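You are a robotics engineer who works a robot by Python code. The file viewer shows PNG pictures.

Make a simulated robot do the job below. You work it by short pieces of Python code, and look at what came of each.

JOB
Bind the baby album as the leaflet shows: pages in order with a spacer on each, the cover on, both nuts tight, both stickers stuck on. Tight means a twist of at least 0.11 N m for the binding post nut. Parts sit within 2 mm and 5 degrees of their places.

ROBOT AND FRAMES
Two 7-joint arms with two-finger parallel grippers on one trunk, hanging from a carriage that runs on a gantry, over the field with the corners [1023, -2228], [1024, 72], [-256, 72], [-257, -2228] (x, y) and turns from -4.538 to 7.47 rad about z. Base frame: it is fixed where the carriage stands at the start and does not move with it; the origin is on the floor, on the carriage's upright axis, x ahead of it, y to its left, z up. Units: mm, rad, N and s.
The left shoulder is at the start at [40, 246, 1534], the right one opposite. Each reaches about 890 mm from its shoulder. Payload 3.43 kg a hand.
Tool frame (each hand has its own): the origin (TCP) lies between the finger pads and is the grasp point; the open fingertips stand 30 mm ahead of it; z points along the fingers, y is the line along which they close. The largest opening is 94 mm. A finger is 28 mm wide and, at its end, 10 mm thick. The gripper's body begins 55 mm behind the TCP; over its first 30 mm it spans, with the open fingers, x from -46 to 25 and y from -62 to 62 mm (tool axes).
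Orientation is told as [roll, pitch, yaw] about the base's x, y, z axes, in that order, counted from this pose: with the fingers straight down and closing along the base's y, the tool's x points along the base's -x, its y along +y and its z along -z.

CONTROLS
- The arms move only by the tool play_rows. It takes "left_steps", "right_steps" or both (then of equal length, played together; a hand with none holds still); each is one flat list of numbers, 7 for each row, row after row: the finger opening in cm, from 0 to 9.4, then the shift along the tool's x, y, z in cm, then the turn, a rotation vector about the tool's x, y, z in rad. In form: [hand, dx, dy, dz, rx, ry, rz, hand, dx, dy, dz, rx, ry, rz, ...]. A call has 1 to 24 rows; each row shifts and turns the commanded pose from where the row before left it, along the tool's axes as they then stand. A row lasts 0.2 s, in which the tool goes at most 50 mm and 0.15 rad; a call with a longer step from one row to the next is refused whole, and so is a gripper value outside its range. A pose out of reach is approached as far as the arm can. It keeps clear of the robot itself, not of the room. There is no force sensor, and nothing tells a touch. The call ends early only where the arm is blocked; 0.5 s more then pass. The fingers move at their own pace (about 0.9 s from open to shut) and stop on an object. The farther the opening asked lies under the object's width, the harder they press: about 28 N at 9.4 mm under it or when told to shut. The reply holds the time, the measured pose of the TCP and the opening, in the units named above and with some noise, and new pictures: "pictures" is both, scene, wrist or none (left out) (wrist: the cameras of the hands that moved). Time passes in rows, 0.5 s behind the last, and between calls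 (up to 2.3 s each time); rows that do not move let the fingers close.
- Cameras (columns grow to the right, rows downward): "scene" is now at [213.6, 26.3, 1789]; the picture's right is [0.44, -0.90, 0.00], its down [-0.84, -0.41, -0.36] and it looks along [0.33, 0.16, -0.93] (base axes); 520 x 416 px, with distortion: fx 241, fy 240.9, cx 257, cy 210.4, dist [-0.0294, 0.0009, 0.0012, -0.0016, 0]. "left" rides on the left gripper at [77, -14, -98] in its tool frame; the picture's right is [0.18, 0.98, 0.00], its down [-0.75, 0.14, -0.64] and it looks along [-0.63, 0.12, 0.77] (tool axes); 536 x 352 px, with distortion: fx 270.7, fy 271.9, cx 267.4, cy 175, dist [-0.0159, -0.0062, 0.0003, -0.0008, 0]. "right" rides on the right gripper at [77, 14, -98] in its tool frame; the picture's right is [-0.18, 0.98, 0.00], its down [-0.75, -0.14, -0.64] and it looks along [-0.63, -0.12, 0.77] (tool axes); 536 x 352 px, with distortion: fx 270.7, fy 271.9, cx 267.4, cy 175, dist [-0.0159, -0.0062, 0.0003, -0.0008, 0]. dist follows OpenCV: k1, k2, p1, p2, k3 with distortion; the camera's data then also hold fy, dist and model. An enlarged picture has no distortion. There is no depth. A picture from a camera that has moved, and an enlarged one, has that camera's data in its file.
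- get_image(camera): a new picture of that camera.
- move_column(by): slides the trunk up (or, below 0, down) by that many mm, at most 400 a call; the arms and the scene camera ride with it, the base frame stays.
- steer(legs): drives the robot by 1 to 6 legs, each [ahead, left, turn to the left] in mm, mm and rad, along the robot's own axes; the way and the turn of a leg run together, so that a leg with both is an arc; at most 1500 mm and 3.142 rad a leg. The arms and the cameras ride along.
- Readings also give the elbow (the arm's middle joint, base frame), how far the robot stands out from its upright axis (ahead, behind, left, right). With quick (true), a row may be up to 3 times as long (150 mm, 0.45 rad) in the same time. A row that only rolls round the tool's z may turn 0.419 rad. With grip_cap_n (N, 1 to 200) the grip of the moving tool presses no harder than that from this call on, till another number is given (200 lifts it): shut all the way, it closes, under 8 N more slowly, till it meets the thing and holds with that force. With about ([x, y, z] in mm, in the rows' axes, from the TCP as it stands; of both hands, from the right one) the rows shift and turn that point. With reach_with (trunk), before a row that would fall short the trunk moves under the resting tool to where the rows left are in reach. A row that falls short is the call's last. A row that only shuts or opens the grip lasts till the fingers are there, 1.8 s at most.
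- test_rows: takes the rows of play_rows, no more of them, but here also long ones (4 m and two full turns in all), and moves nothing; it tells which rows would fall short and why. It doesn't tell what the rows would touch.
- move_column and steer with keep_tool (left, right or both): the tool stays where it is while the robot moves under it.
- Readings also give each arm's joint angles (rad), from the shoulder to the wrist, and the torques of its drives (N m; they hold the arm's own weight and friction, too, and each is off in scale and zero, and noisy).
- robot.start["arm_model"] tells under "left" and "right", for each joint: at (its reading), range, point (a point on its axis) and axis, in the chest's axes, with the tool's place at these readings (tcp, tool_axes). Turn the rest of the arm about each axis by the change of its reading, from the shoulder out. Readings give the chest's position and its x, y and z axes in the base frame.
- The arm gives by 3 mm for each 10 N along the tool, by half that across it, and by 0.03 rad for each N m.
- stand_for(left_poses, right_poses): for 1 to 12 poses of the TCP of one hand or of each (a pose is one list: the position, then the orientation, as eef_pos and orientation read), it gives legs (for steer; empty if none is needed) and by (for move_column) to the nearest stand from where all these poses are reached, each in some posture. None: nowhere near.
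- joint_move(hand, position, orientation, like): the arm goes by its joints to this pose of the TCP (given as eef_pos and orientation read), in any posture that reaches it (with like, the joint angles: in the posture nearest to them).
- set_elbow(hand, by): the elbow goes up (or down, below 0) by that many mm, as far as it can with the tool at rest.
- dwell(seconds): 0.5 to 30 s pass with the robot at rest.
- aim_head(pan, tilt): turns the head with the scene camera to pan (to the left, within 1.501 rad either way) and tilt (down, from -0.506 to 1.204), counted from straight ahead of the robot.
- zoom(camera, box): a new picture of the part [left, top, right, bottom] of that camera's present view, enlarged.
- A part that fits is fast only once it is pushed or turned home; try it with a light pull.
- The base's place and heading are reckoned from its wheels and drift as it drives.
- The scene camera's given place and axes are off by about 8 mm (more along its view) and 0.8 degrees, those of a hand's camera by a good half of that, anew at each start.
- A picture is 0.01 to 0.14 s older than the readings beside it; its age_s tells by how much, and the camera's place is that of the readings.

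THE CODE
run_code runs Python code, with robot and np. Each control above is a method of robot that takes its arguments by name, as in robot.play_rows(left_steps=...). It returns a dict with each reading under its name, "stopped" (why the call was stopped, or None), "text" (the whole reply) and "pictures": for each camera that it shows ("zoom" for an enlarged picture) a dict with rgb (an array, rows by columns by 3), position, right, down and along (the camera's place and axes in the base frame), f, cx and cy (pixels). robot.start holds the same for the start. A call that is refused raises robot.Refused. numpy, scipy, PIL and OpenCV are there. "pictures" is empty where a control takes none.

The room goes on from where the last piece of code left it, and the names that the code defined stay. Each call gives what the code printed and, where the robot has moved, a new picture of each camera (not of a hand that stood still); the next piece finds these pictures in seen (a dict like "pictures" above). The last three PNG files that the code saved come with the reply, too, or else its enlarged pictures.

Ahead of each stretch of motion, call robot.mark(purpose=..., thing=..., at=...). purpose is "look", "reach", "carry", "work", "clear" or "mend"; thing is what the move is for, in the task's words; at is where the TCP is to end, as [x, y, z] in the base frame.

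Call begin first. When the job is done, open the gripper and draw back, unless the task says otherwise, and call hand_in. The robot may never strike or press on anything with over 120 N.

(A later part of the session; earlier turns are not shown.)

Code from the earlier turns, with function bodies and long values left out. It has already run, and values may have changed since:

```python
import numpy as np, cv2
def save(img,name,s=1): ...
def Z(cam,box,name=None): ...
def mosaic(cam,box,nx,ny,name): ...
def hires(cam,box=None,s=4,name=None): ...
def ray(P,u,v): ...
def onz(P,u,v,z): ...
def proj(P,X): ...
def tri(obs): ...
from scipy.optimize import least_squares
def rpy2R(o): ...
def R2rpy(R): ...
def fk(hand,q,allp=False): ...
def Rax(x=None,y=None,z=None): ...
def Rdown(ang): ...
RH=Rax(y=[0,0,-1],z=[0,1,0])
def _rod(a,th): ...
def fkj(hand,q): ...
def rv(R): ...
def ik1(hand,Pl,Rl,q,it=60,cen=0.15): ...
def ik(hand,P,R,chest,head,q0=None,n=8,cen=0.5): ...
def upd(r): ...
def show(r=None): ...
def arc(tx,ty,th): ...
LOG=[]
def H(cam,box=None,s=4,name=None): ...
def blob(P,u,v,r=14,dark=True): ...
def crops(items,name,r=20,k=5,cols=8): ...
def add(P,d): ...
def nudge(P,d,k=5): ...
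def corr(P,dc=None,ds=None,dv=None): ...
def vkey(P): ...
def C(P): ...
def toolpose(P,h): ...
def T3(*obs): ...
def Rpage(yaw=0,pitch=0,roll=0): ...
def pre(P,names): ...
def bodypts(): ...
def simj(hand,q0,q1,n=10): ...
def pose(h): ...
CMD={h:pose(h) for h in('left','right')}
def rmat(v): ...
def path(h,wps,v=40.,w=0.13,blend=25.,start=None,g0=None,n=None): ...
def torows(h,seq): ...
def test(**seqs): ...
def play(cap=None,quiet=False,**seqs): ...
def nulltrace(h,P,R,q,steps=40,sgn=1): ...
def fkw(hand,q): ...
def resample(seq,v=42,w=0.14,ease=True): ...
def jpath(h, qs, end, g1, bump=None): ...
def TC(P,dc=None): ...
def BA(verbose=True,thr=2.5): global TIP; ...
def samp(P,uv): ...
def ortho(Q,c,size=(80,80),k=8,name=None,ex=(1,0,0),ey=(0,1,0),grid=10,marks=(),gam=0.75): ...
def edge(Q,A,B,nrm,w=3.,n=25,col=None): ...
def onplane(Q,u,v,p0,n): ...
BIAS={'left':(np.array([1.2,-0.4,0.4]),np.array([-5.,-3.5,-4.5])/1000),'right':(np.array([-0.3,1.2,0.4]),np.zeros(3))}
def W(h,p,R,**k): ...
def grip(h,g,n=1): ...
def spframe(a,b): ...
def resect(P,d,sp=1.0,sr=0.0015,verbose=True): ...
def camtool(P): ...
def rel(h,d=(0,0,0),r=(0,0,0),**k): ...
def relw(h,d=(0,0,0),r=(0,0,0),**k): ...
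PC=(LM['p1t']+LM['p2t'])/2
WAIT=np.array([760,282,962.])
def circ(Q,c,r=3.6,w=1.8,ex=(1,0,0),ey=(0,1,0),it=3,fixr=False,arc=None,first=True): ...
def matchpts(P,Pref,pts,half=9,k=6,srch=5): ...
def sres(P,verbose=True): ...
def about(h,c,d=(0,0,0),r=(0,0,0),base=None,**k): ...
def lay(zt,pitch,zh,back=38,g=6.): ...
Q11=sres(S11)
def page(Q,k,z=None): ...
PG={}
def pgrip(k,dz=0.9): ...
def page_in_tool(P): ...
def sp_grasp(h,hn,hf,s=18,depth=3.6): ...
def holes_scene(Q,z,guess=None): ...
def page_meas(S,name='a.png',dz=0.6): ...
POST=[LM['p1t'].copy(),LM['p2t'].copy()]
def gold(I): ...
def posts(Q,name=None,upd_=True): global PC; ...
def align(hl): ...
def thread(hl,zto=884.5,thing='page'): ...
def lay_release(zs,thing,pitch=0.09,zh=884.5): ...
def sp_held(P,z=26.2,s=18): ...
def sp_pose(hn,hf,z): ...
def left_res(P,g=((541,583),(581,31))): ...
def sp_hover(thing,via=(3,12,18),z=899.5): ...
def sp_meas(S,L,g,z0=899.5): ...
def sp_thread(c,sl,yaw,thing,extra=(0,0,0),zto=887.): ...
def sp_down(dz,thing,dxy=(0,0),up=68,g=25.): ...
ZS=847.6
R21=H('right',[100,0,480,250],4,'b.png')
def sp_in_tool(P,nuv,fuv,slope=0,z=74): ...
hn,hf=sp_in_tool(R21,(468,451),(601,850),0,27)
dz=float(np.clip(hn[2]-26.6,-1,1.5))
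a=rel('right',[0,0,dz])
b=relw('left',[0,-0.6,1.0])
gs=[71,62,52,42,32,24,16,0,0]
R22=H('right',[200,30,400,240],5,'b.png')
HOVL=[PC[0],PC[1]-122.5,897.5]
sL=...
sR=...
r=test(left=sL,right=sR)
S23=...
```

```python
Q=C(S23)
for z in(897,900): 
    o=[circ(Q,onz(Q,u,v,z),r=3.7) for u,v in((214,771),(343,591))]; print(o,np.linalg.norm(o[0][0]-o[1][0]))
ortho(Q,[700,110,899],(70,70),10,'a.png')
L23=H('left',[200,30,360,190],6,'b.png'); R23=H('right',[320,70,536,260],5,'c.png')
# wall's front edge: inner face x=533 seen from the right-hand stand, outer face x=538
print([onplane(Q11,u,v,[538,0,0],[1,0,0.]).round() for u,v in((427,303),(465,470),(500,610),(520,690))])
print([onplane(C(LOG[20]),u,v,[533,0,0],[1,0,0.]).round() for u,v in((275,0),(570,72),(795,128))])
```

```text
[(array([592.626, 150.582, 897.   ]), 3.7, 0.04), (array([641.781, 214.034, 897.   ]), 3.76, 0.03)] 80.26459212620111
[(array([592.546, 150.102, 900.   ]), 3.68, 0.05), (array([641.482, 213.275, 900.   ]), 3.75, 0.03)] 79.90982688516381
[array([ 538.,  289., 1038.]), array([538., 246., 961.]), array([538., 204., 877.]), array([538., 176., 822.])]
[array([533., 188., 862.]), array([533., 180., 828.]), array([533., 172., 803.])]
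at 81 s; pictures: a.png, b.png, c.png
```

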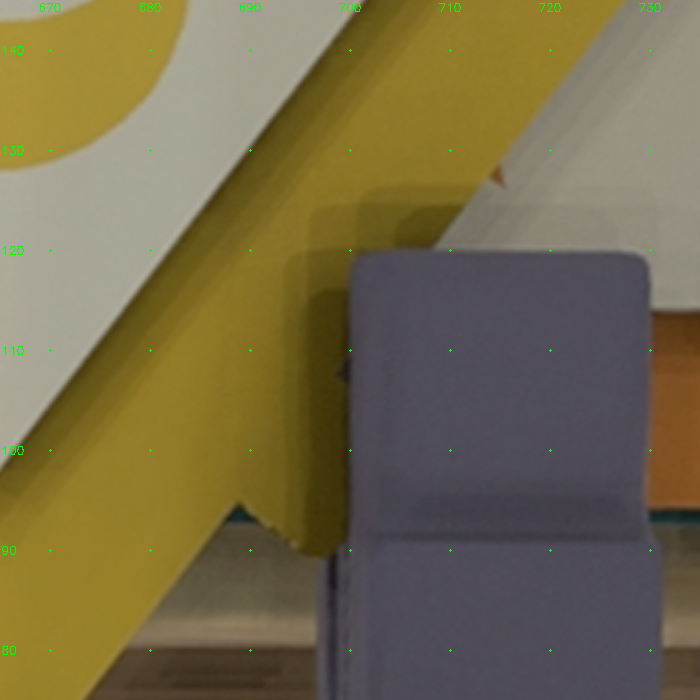

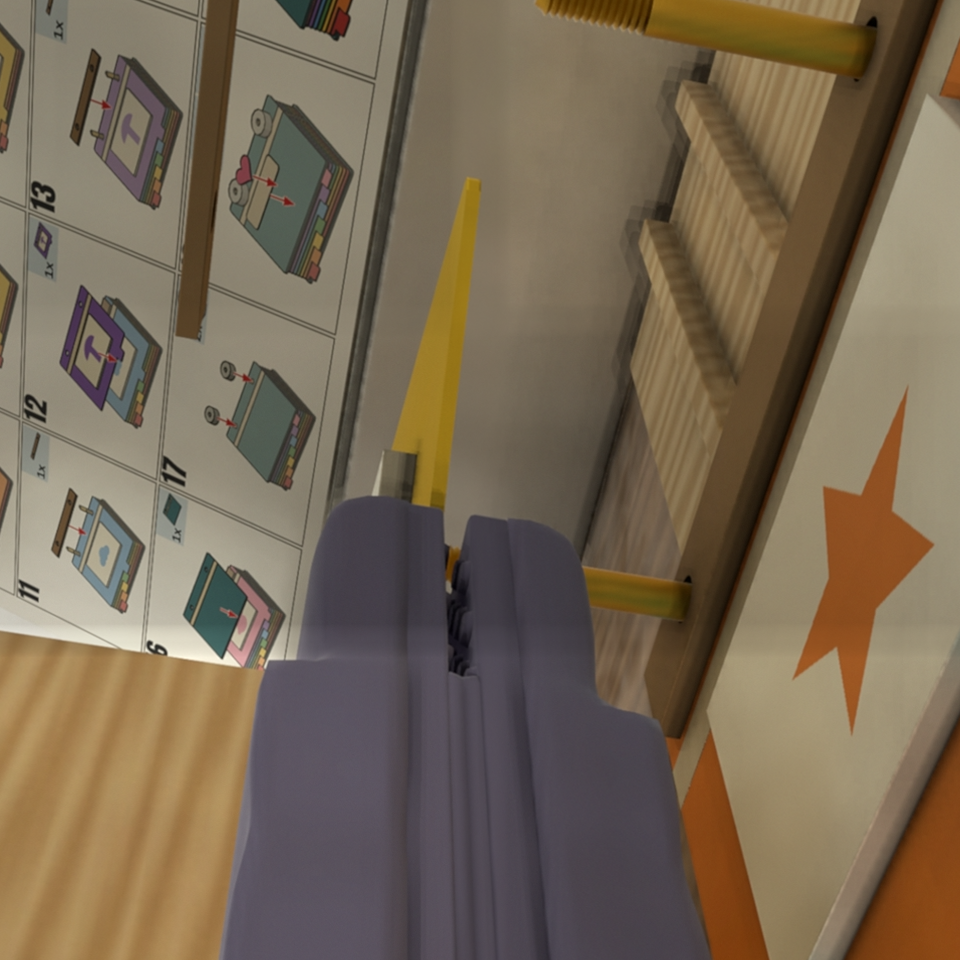

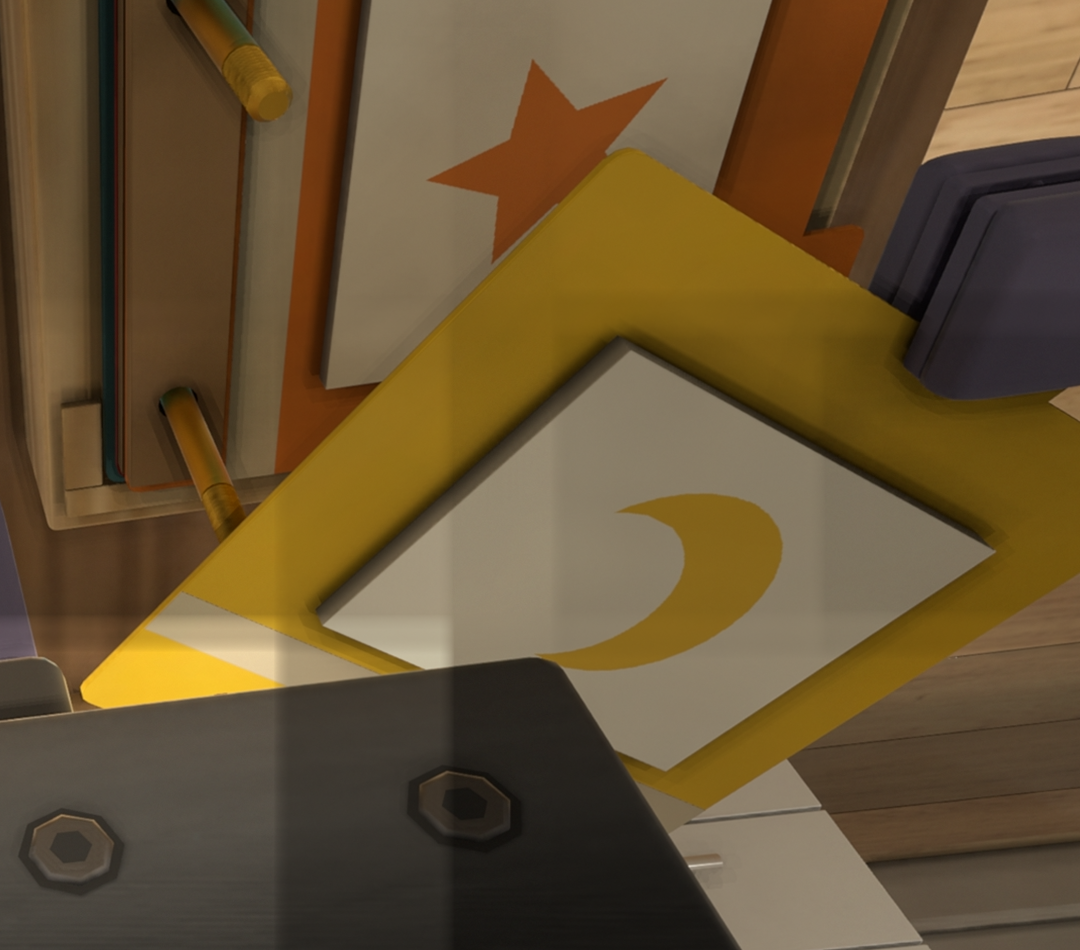

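```python
hl=[circ(Q,onz(Q,u,v,899.2),r=3.7)[0] for u,v in((214,771),(343,591))]
hc,d,dyaw=align(hl); print(hc,d,dyaw)
seq=[(CMD['left'][0],CMD['left'][1],0.)]
for t in np.linspace(0,1,30)[1:]:
    a=about('left',hc,d*t+[0,0,5*np.sin(np.pi*t)-1.5*t],[0,0,dyaw*t]); seq.append((a['p'],a['R'],0.))
sL=resample(seq,v=20,w=0.09); print([s[0].round() for s in sL])
r=test(left=sL)
if 'short' not in r['text']:
    robot.mark(purpose='mend',thing='yellow page (turned in the grip)',at=list(sL[-1][0]))
    play(left=sL)
    S24=H('scene',[240,180,355,320],8,'b.png'); hl=page_meas(S24,dz=0.3); print(align(hl))
    R24=H('right',[300,30,500,220],4,'c.png')
```

```text
[617.062 181.855 899.2  ] [96.76  28.324  0.   ] -0.9173229898383926
[array([713.,  84., 898.]), array([714.,  79., 899.]), array([713.,  75., 900.]), array([712.,  72., 901.]), array([711.,  70., 902.]), array([709.,  68., 902.]), array([707.,  67., 901.]), array([705.,  68., 901.]), array([703.,  69., 900.]), array([700.,  71., 898.]), array([698.,  74., 897.]), array([696.,  76., 896.])]
12 rows: every row is in reach
NOTE ["left joints allow a turn about the tool's z of: [5.411, -1.745]"]
left at [696.1  77.  897.4] gap 0.6 err [-0.3  1.   1.4] [-4.5 -2.4 -2.3] q [ 0.23  0.45 -1.5   1.72 -0.04  0.29  1.82] elbow [301.9, -276.3, 1026.2] chest [664.7, -154.7, 1334.7]
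10 refs resect [-0.11  0.72 -0.18] [ 0.4 -0.   0.2] res [0.5 0.3 0.6 0.8 0.6 0.3 0.4 0.4 0.  0.2]
[(array([671.163, 211.046, 897.7  ]), 3.71, 0.04), (array([750.984, 210.831, 897.7  ]), 3.72, 0.04)] pitch 79.82 z by pitch 896.2
(array([711.073, 210.938, 897.7  ]), array([ 2.749, -0.76 ,  0.   ]), np.float64(-0.0029405680416106673))
at 84 s; pictures: scene, left, b.png, a.png, c.png
```

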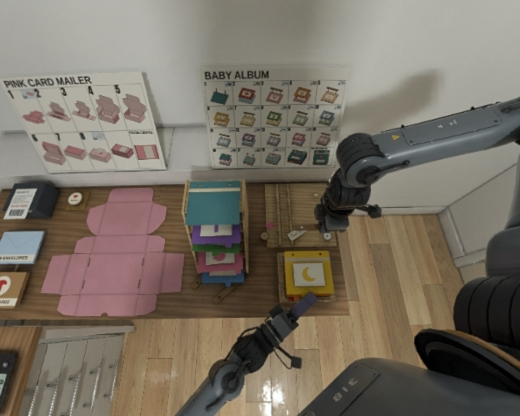

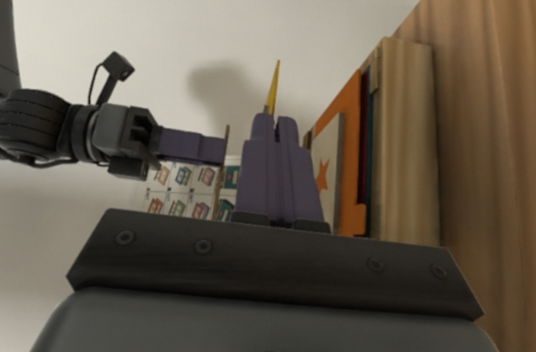

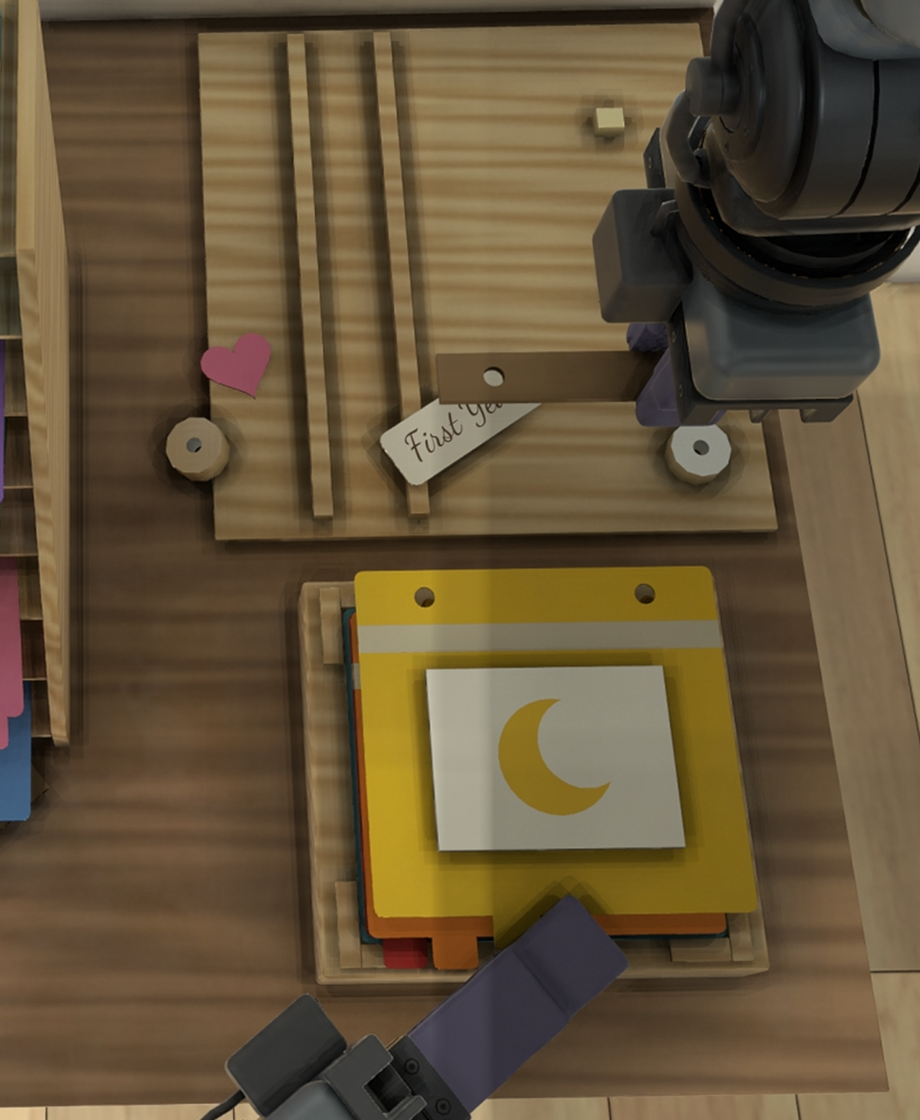

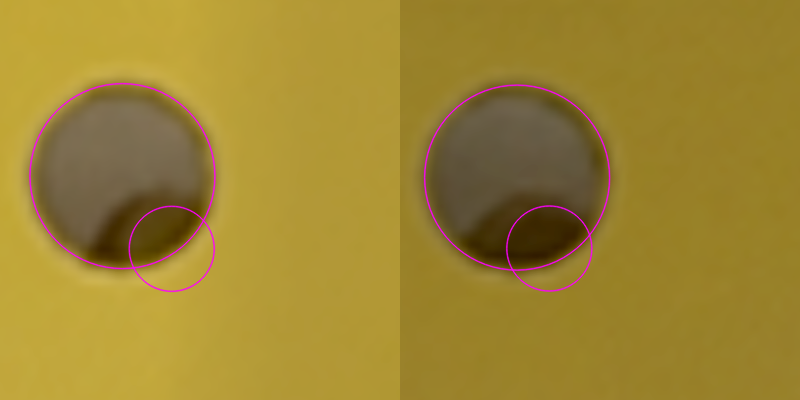

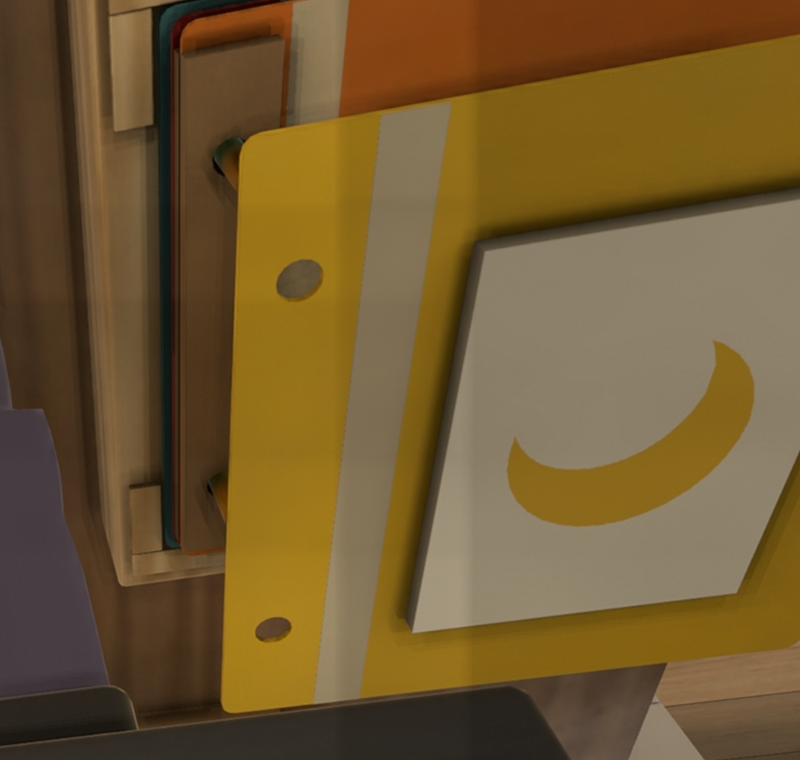

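```python
POST[:]=[np.array([673.9,209.55,889.8]),np.array([753.9,209.3,889.8])]; PC=(POST[0]+POST[1])/2
hl=[x[0] for x in holes_scene(C(S24),897.0)]
def thread(hl,zto=884.5,thing='page'):
    hc,d,dyaw=align(hl); print('fix',d,dyaw); n=1.0 if np.linalg.norm(d)<1.5 else 2.0
    s=path('left',[about('left',hc,d+[0,0,-2.0],[0,0,dyaw],t=n,b=0),about('left',hc,d+[0,0,zto-hc[2]],[0,0,dyaw],v=6)])
    robot.mark(purpose='carry',thing=thing,at=list(s[-1][0])); play(left=s)
    return H('right',[300,30,500,220],4,'b.png')
R25=thread(hl,thing='yellow page')
```

```text
fix [ 2.688 -1.683  0.   ] -0.0004291934046959148
NOTE ["left joints allow a turn about the tool's z of: [5.411, -1.92]"]
left at [700.9  76.4 884. ] gap 0.6 err [1.8 2.1 0.5] [-4.3 -1.  -2.8] q [ 0.22  0.43 -1.51  1.67 -0.03  0.32  1.8 ] elbow [310.8, -272.8, 1021.1] chest [664.6, -154.6, 1334.7]
at 85 s; pictures: scene, left, b.png
```

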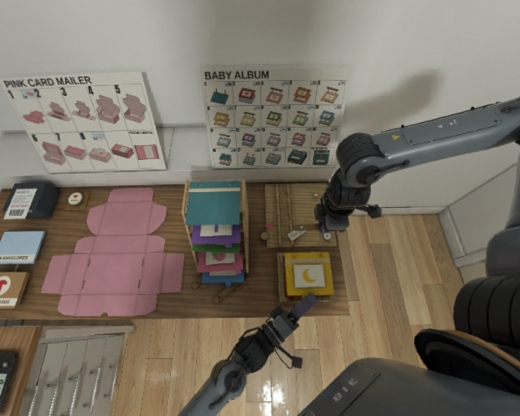

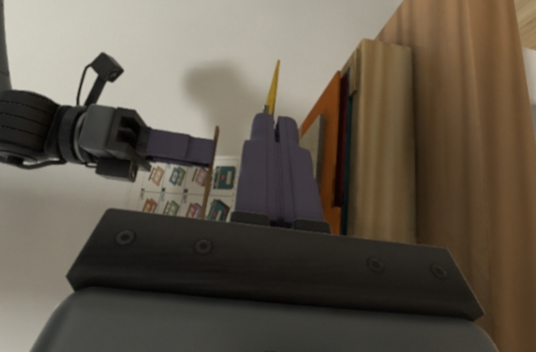

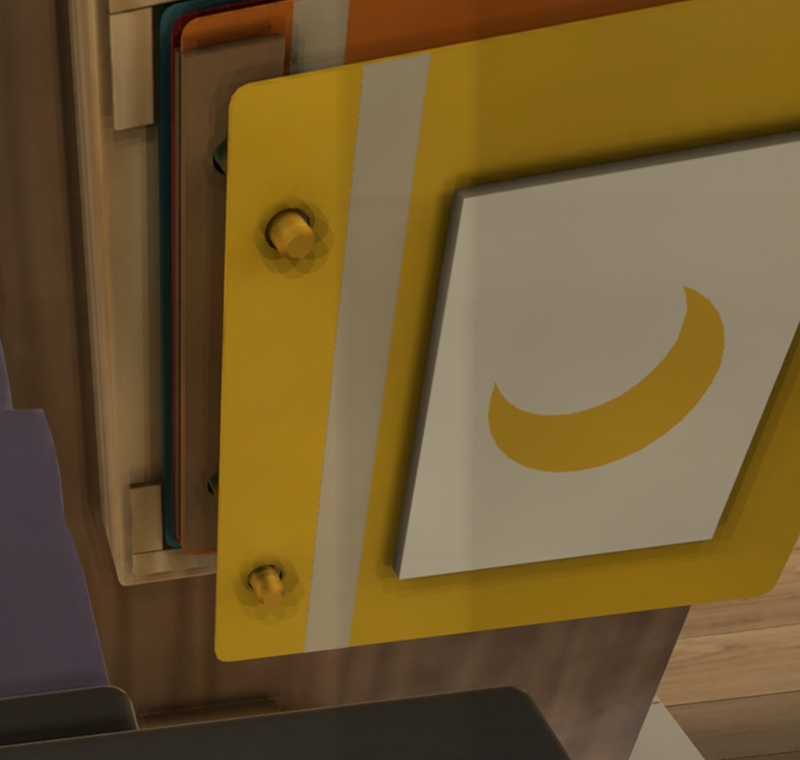

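```python
s1,s2=lay(ZS+14.5,0.09,884.0,back=40)
p,R,g=s2[-1]
s2=s2[:4]+path('left',[dict(p=p,R=R,g=g,v=14,b=10),W('left',[703,42,868],Rpage(-0.07,0.09),g=14)],start=s2[3][:2],g0=6,v=14,w=0.145)
r=test(left=s1+s2)
if 'short' not in r['text']:
    robot.mark(purpose='carry',thing='yellow page',at=list(s1[-1][0])); play(left=s1,quiet=True)
    robot.mark(purpose='clear',thing='yellow page',at=list(s2[-1][0])); play(left=s2)
    S26=H('scene',[240,180,355,320],8,'a.png'); Q=sres(S26); posts(Q)
    R26=H('right',[200,30,500,240],5,'b.png'); HN,HF=sp_held(R26,26.6,25)
    L26=H('left',[130,0,330,140],6,'c.png')
```

```text
18 rows: every row is in reach
NOTE ["left joints allow a turn about the tool's z of: [5.411, -1.745]"]
NOTE ["left joints allow a turn about the tool's z of: [4.887, -2.094]"]
left at [703.   39.8 868.3] gap 13.3 err [ 0.8 -1.   0.3] [ 0.4 -0.   0.4] q [-0.36  0.22 -1.4   1.57  0.74  0.32  1.51] elbow [474.3, -382.5, 1020.3] chest [664.7, -154.6, 1334.7]
11 refs resect [-0.08  0.54 -0.08] [ 0.3 -0.1  0.3] res [0.7 0.3 0.7 0.9 0.6 0.4 0.4 0.5 0.2 0.4 0.1]
posts [674.01 209.62 889.8 ] [753.84 209.49 889.8 ] 79.83
held hole [15.808 -0.038 26.6  ] 3.81 0.07 yaw 0.0015 width 18.14
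at 90 s; pictures: scene, left, a.png, b.png, c.png
```

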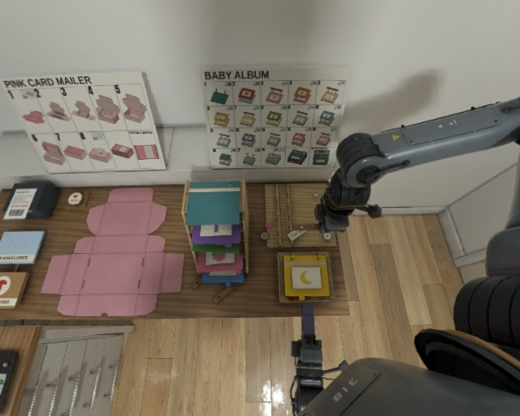

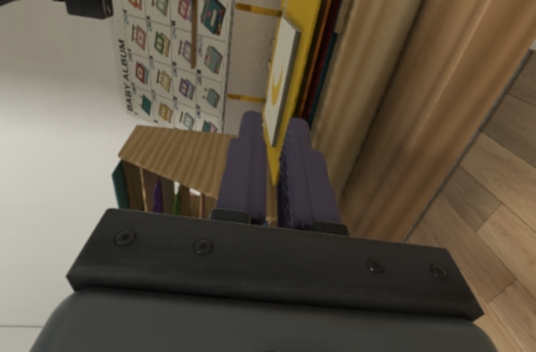

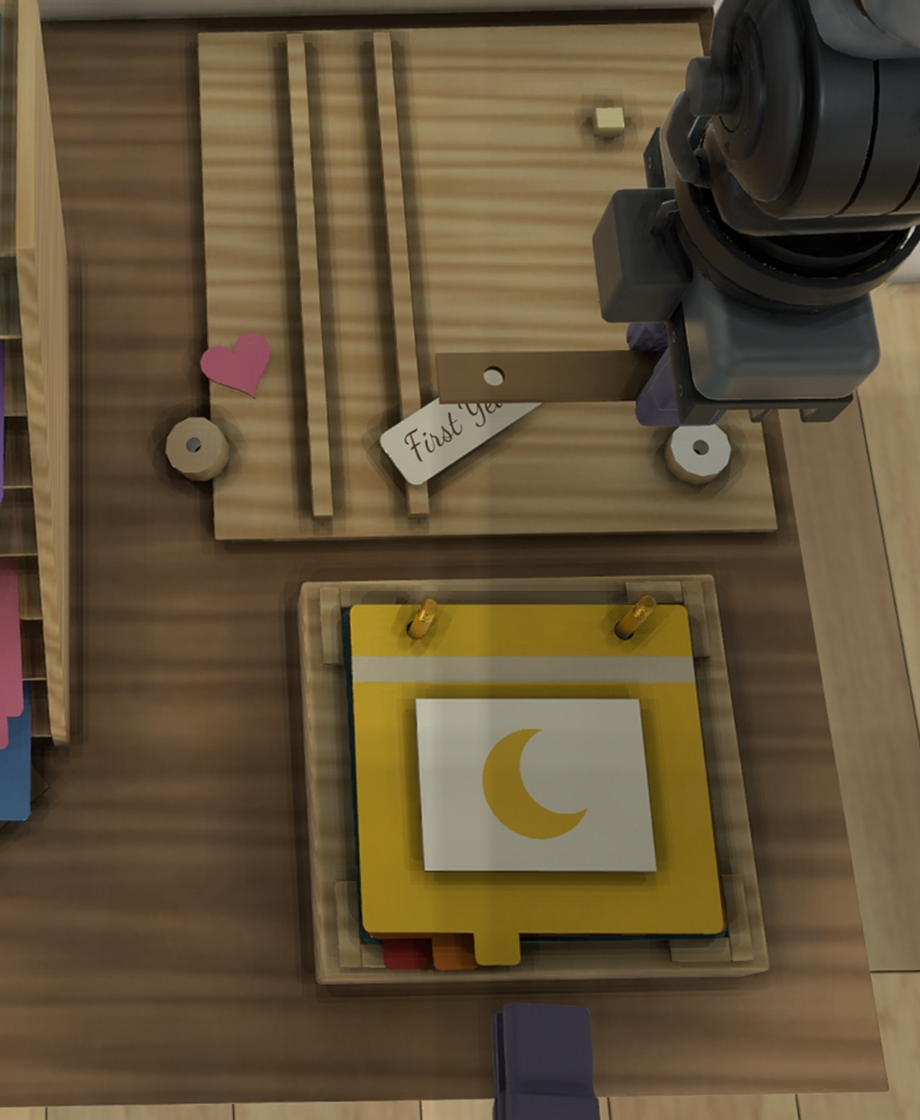

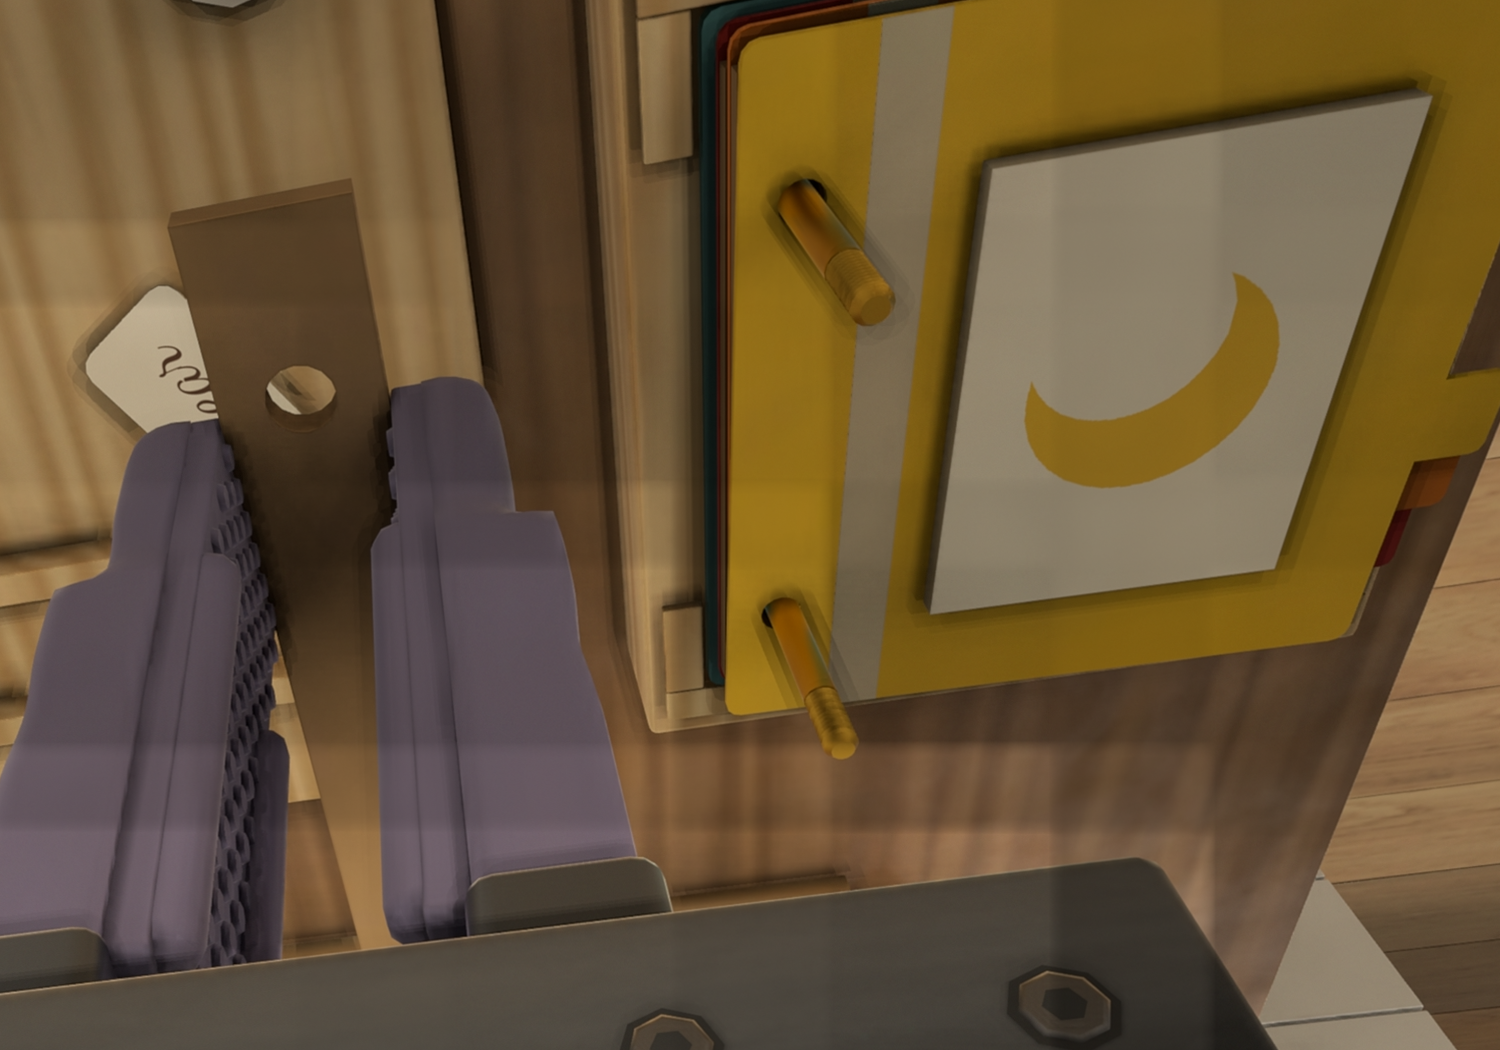

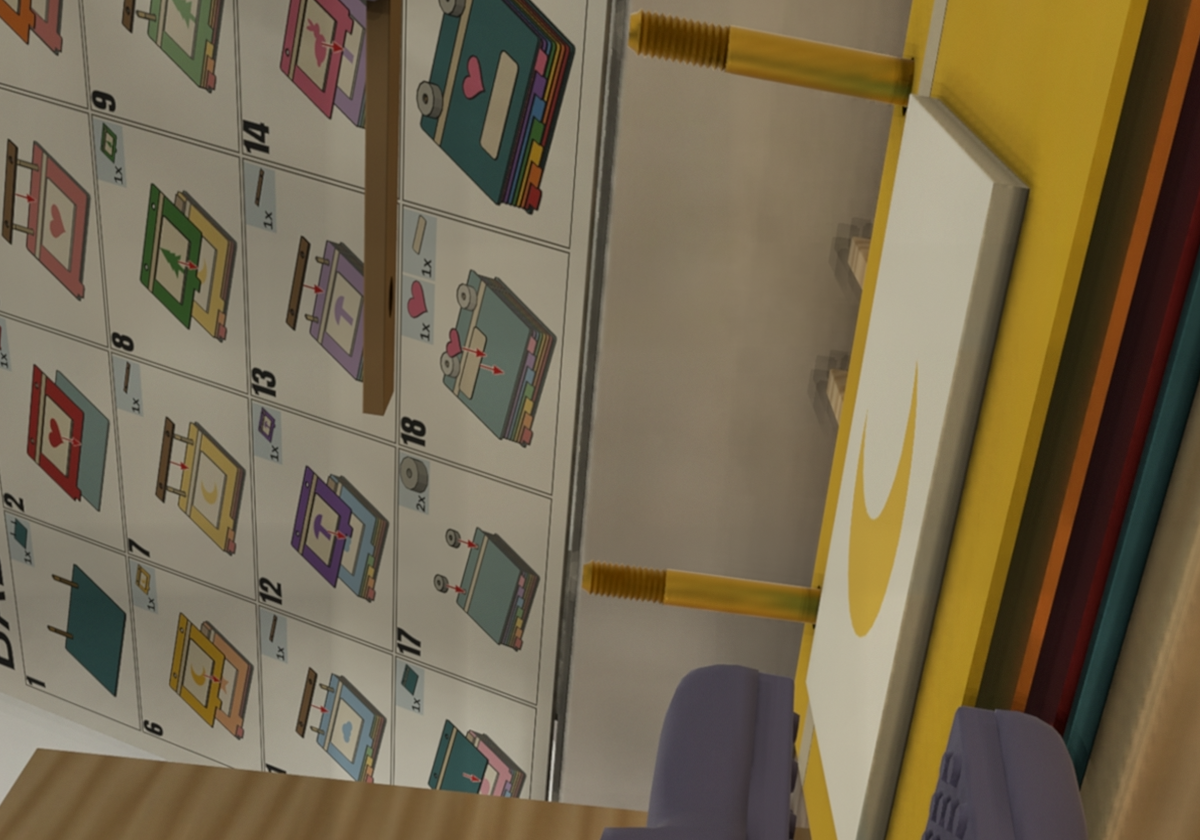

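```python
G=((584,578),(629,33)); QL=left_res(L26,G)
print('page top at posts',onplane(QL,818,603,POST[0],[0,1.,0]),onplane(QL,910,84,POST[1],[0,1.,0]))
def sp_tilt(QL,uv):
    yf=pose('right')[0][1]-9; pp=[onplane(QL,u,v,[0,yf,0],[0,1.,0]) for u,v in uv]; tilt=(pp[1][2]-pp[0][2])/(pp[0][0]-pp[1][0]); print(pp,'far end up by',tilt)
    HF[2]=HN[2]-80*(tilt+pose('right')[1][2,0]); print(HF)
sp_tilt(QL,((367,12),(363,410)))
BIAS['right']=(np.array([0.3,1.0,1.2]),np.array([2,3,-2.5])/1000)
def sp_hover(thing,via=(3,12,18),z=899.5):
    pt,Rt=sp_pose(HN,HF,z)
    s=path('right',[W('right',pt+via,Rt,b=20),W('right',pt,Rt,v=12)],v=28)
    robot.mark(purpose='carry',thing=thing,at=list(pt)); play(right=s)
    return H('scene',[240,180,355,320],8,'a.png'),H('right',[210,40,320,150],6,'b.png'),H('left',[130,0,330,140],6,'c.png')
def post_tops_left(L):
    "pixel places of the two post tips in the left camera, by fitting the posts' outline"
    Q=C(L); out=[]
    for p in POST:
        v=p-Q['position']; v[2]=0; n=np.array([v[1],-v[0],0])/np.linalg.norm(v)
        a=edge(Q,p+n*2.7+[0,0,-20],p+n*2.7+[0,0,-13],n,w=2.6,col=(-.5,-.5,1.5)); b=edge(Q,p-n*2.7+[0,0,-20],p-n*2.7+[0,0,-13],-n,w=2.6,col=(-.5,-.5,1.5))
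        c=(a[0]+a[1]+b[0]+b[1])/4; c[2]=p[2]; t=edge(Q,c-n*1.2,c+n*1.2,[0,0,1],w=2.6,n=9,col=(0,0,1)); out.append(tuple(proj(Q,(t[0]+t[1])/2)))
    return out
print(post_tops_left(L26))
S27,R27,L27=sp_hover('third spacer')
G=post_tops_left(L27); print(G)
c,sl,y1,y2=sp_meas(S27,L27,G)
```

```text
resect [ 0.41  0.28 -0.69] [-0.4  0.6 -0.3] res [0.8 0.8]
page top at posts [674.83  209.623 849.163] [754.206 209.494 848.897]
[array([744.767, 272.3  , 933.674]), array([678.323, 272.3  , 933.998])] far end up by 0.004868744575414189
[-64.192  -0.156  26.53 ]
[(np.float64(582.3985093332803), np.float64(575.9906266008023)), (np.float64(629.2431069758193), np.float64(30.15542769237595))]
NOTE ["right joints allow a turn about the tool's z of: [1.047, -4.887]"]
right at [737.7 211.4 925.9] gap 17.1 err [-0.1  2.9  1. ] [2.  2.9 2.2] q [ 1.51  1.08 -2.14  2.39 -1.13 -0.47  1.83] elbow [967.7, 335.7, 1307.6] chest [665.8, -154.1, 1336.6]
[(np.float64(584.246538877057), np.float64(577.2894089200313)), (np.float64(632.5628279005552), np.float64(32.15551297884781))]
8 refs resect [-0.04  0.58 -0.18] [0.3 0.  0.1] res [0.6 0.6 0.9 0.5 0.3 0.4 0.2 0.3]
resect [ 0.14  0.22 -0.67] [-0.3  0.  -0.1] res [0.2 0.2]
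top edge [660.    200.559 898.473] [706.    200.559 898.416] 0.04
far hole (array([673.572, 210.625, 898.455]), 3.73, 0.08)
[(array([657.572, 201.517, 894.475]), array([701.572, 201.758, 894.421]), 0.03), (array([657.572, 219.52 , 898.475]), array([683.572, 219.649, 898.443]), 0.02)]
yaw by edge 0.0055 by hand 0.0031
at 91 s; pictures: scene, right, a.png, b.png, c.png
```

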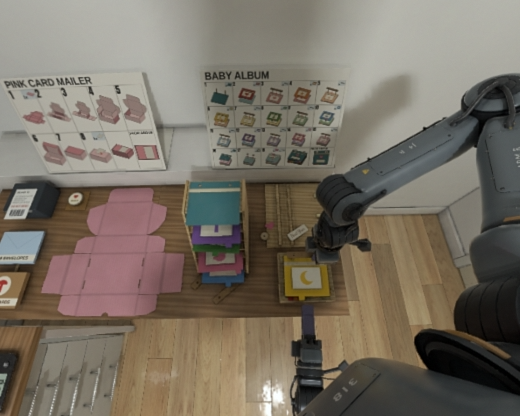

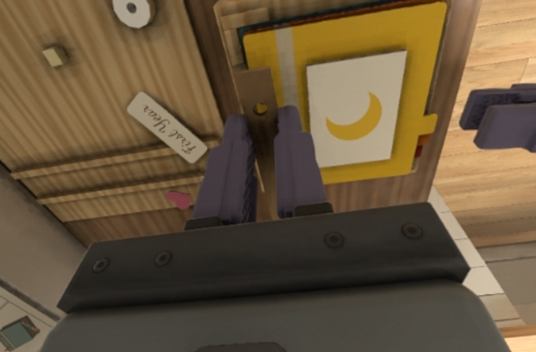

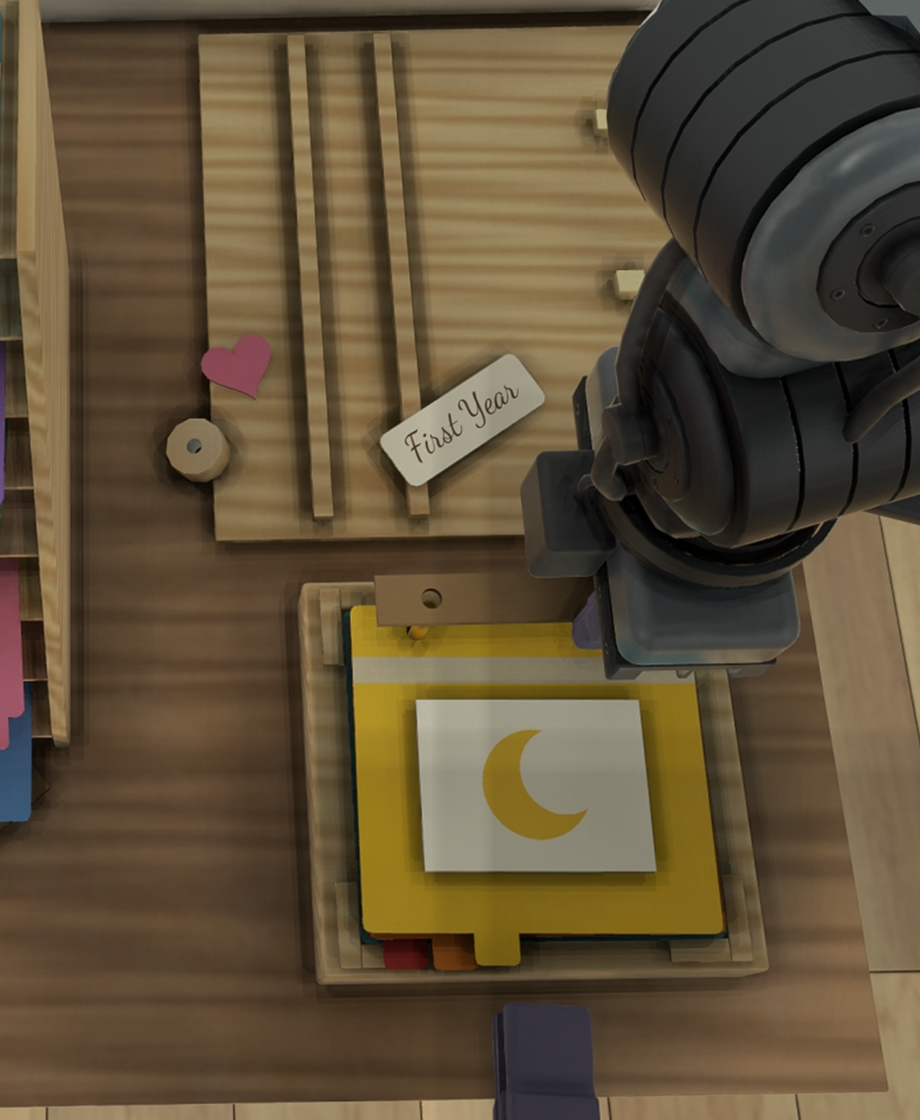

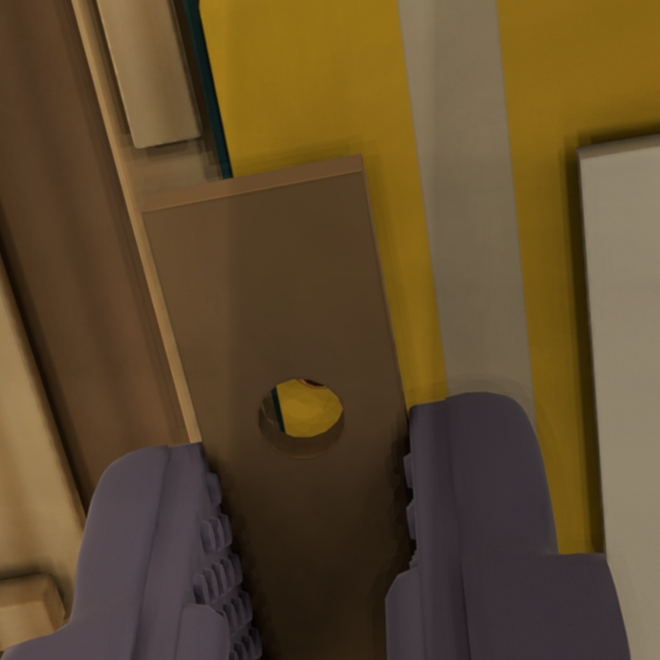

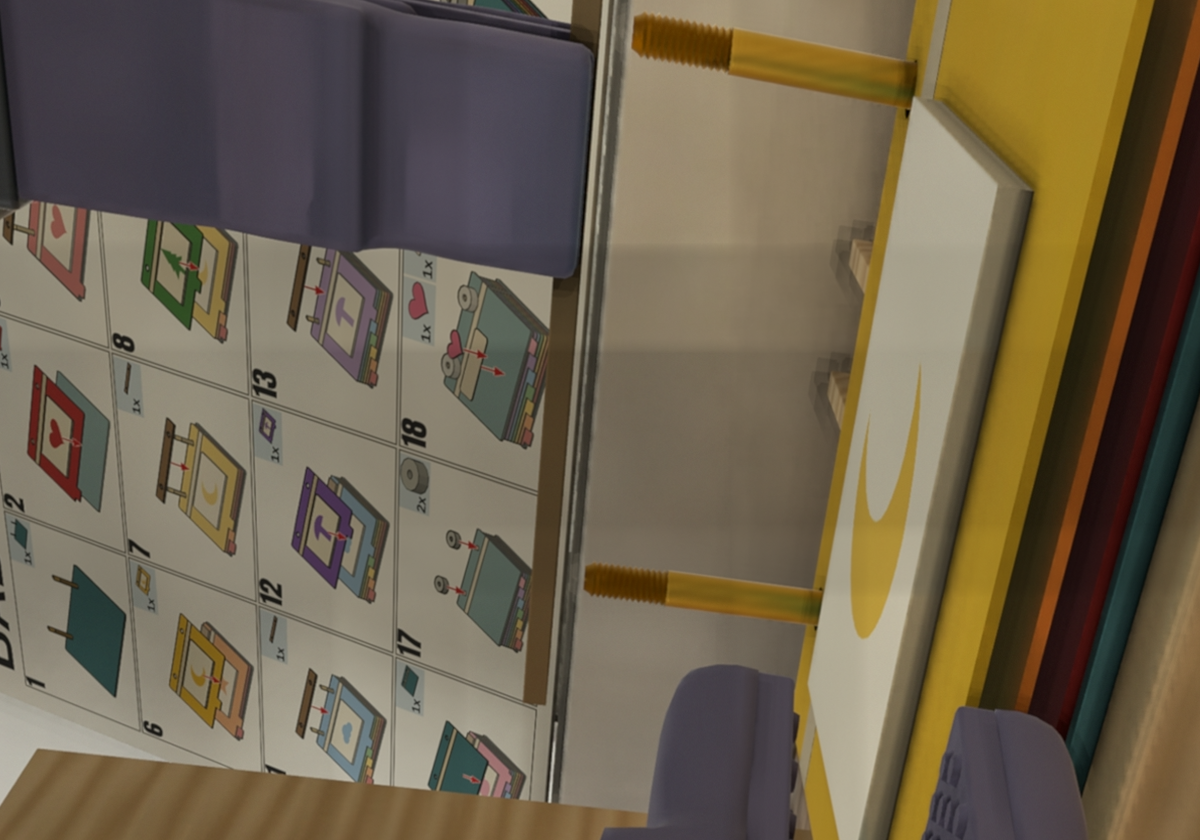

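```python
R28,L28=sp_thread(c,sl,0.0045,'third spacer',(0,0.15,0))
```

```text
fix [ 0.354 -1.096  0.   ] [ 0.    -0.001 -0.006]
NOTE ["right joints allow a turn about the tool's z of: [1.047, -4.887]"]
right at [738.5 207.2 914.1] gap 17.1 err [ 0.4 -0.   0.6] [ 3.   6.1 -0.8] q [ 1.47  1.07 -2.15  2.37 -1.1  -0.49  1.82] elbow [966.9, 335.1, 1300.6] chest [665.7, -154.1, 1336.3]
at 92 s; pictures: scene, right, b.png, c.png
```

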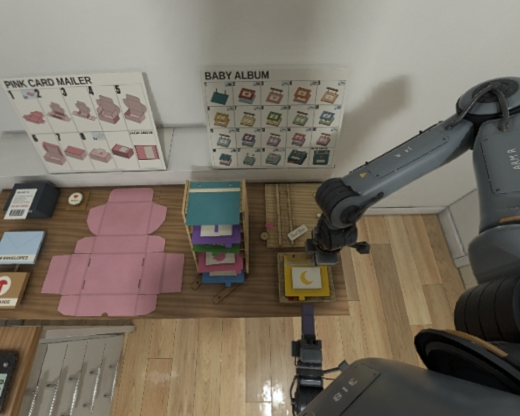

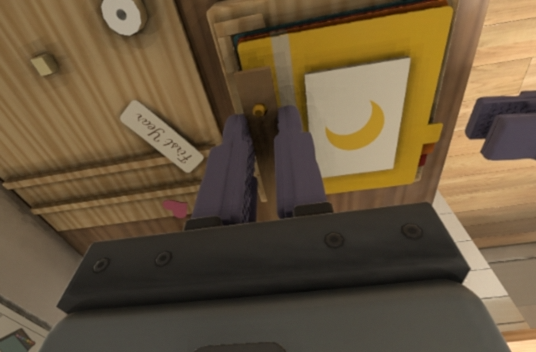

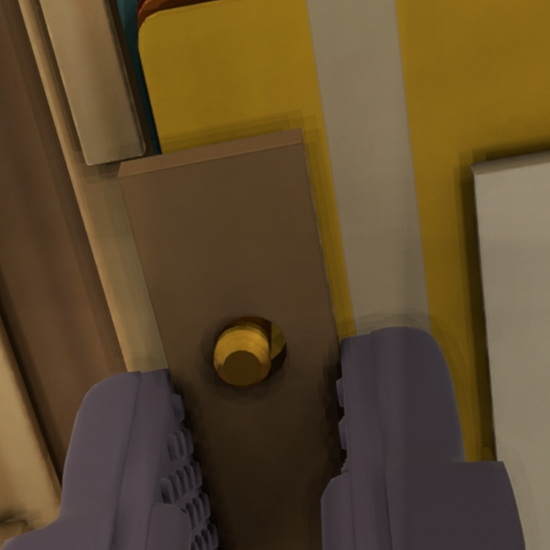

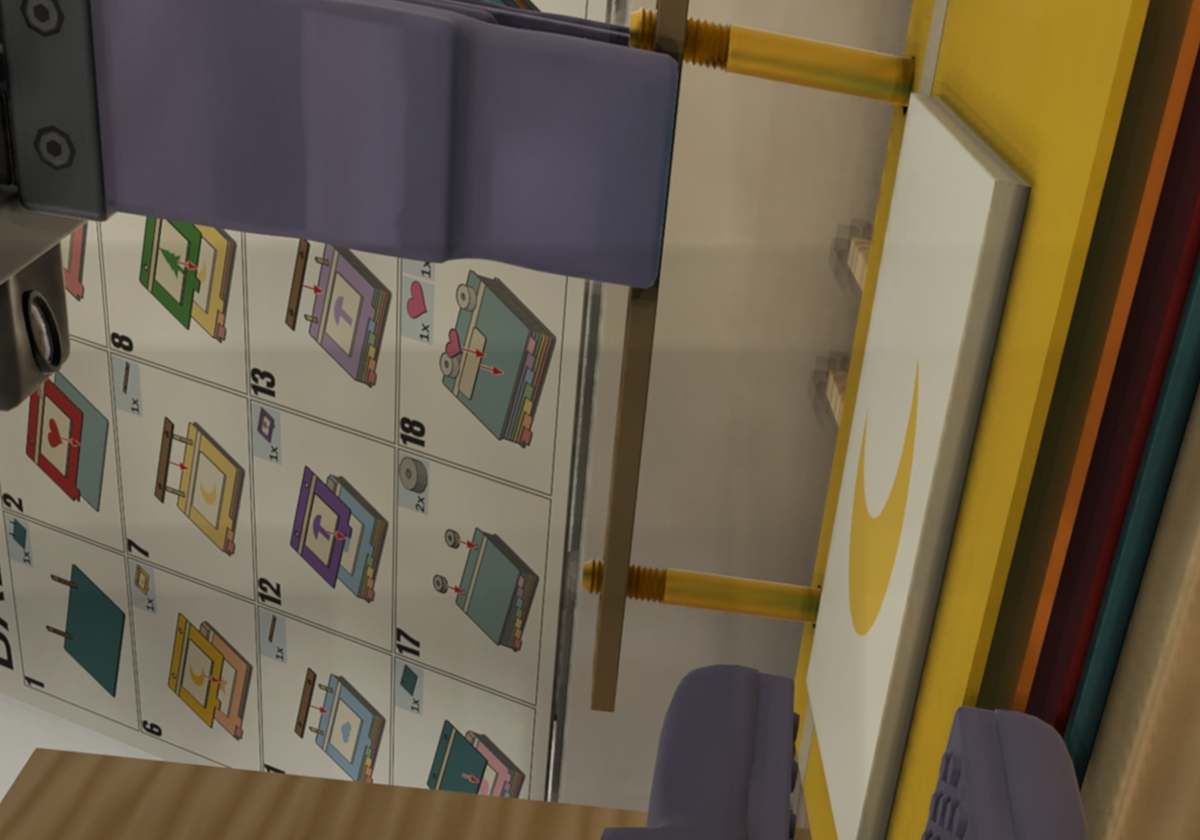

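```python
sp_down(853.5-886.7,'third spacer',(0,0.5),up=60); ZS=853.0
L29=H('left',[130,0,330,140],4,'c.png')
S29=H('scene',[150,165,360,345],6); Q=sres(S29); PG['green']=page(Q,'green')
pg,Rg=pgrip('green'); RC=Rdown(-0.05); hov=np.array([452,438.5,878])
sL=path('left',[W('left',[620,45,905],Rpage(-0.05),b=60),W('left',pg-Rg[:,2]*100+[8,0,0],Rg,g=14,b=45),W('left',pg-Rg[:,2]*40,Rg,v=32,b=10),W('left',pg,Rg,v=18)],v=42)
sR=path('right',[W('right',[650,447,955],Rdown(0),g=40,b=60),W('right',[470,446,945],RC,g=44,b=25,v=36),W('right',hov,RC,g=93,v=16)],v=44)
for s in sR: print(s[0].round(),round(s[2]),end='; ')
r=test(left=sL,right=sR)
if 'short' not in r['text']:
    robot.mark(purpose='reach',thing='green page (left hand); fourth spacer (right hand)',at=list(hov))
    play(left=sL,right=sR)
    L30=H('left',[130,0,430,240],3,'a.png'); R30=H('right',[0,0,536,250],3); save((255*(R30['rgb']/255.)**0.7).astype(np.uint8),'b.png'); dy=page_in_tool(L30)
```

```text
NOTE ["right joints allow a turn about the tool's z of: [1.222, -4.712]"]
NOTE ["right joints allow a turn about the tool's z of: [1.047, -4.887]"]
right at [737.5 210.1 940.6] gap 32.0 err [-0.6  2.4  0.3] [ 5.   0.1 -2.8] q [ 1.54  1.09 -2.12  2.43 -1.18 -0.44  1.88] elbow [968.9, 334.3, 1314.3] chest [665.1, -154.6, 1335.0]
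9 refs resect [0.02 0.36 0.06] [ 0.1 -0.2  0.4] res [0.6 0.3 0.8 0.3 0.3 0.  0.4 0.5 0.4]
green front centre [453.95 208.87 947.3 ] yaw -0.071 width 129.99 0.12 0.02 0.01
[731. 227. 941.] 33; [716. 266. 944.] 34; [702. 305. 946.] 35; [687. 344. 948.] 37; [673. 383. 950.] 38; [657. 415. 952.] 39; [634. 436. 952.] 40; [603. 445. 951.] 41; [568. 446. 949.] 42; [534. 445. 947.] 43; [500. 445. 945.] 43; [479. 445. 941.] 46; [467. 443. 930.] 54; [461. 442. 913.] 66; [458. 440. 899.] 77; [454. 438. 884.] 88; [452. 438. 877.] 93; 17 rows: every row is in reach
NOTE ["left joints allow a turn about the tool's z of: [5.236, -1.571]", "right joints allow a turn about the tool's z of: [1.92, -4.712]"]
left at [451.8 196.8 945.2] gap 13.3 err [-0.4  2.1 -1.7] [-3.6 -0.7 -4.5] q [ 0.08  0.5  -1.13  1.82  0.45  0.03  1.9 ] elbow [309.4, -315.8, 1026.7] chest [665.2, -154.6, 1334.9]
right at [452.  439.8 879.7] gap 92.5 err [0.3 2.3 2.9] [ 0.9  1.1 -1.1] q [ 1.41  0.2  -2.03  0.83 -1.1   0.2   1.39] elbow [680.2, 311.3, 1266.1] chest [665.2, -154.6, 1334.9]
page lower edge y -0.44 -0.12 3.16
at 100 s; pictures: scene, right, left, c.png, a.png, b.png
```

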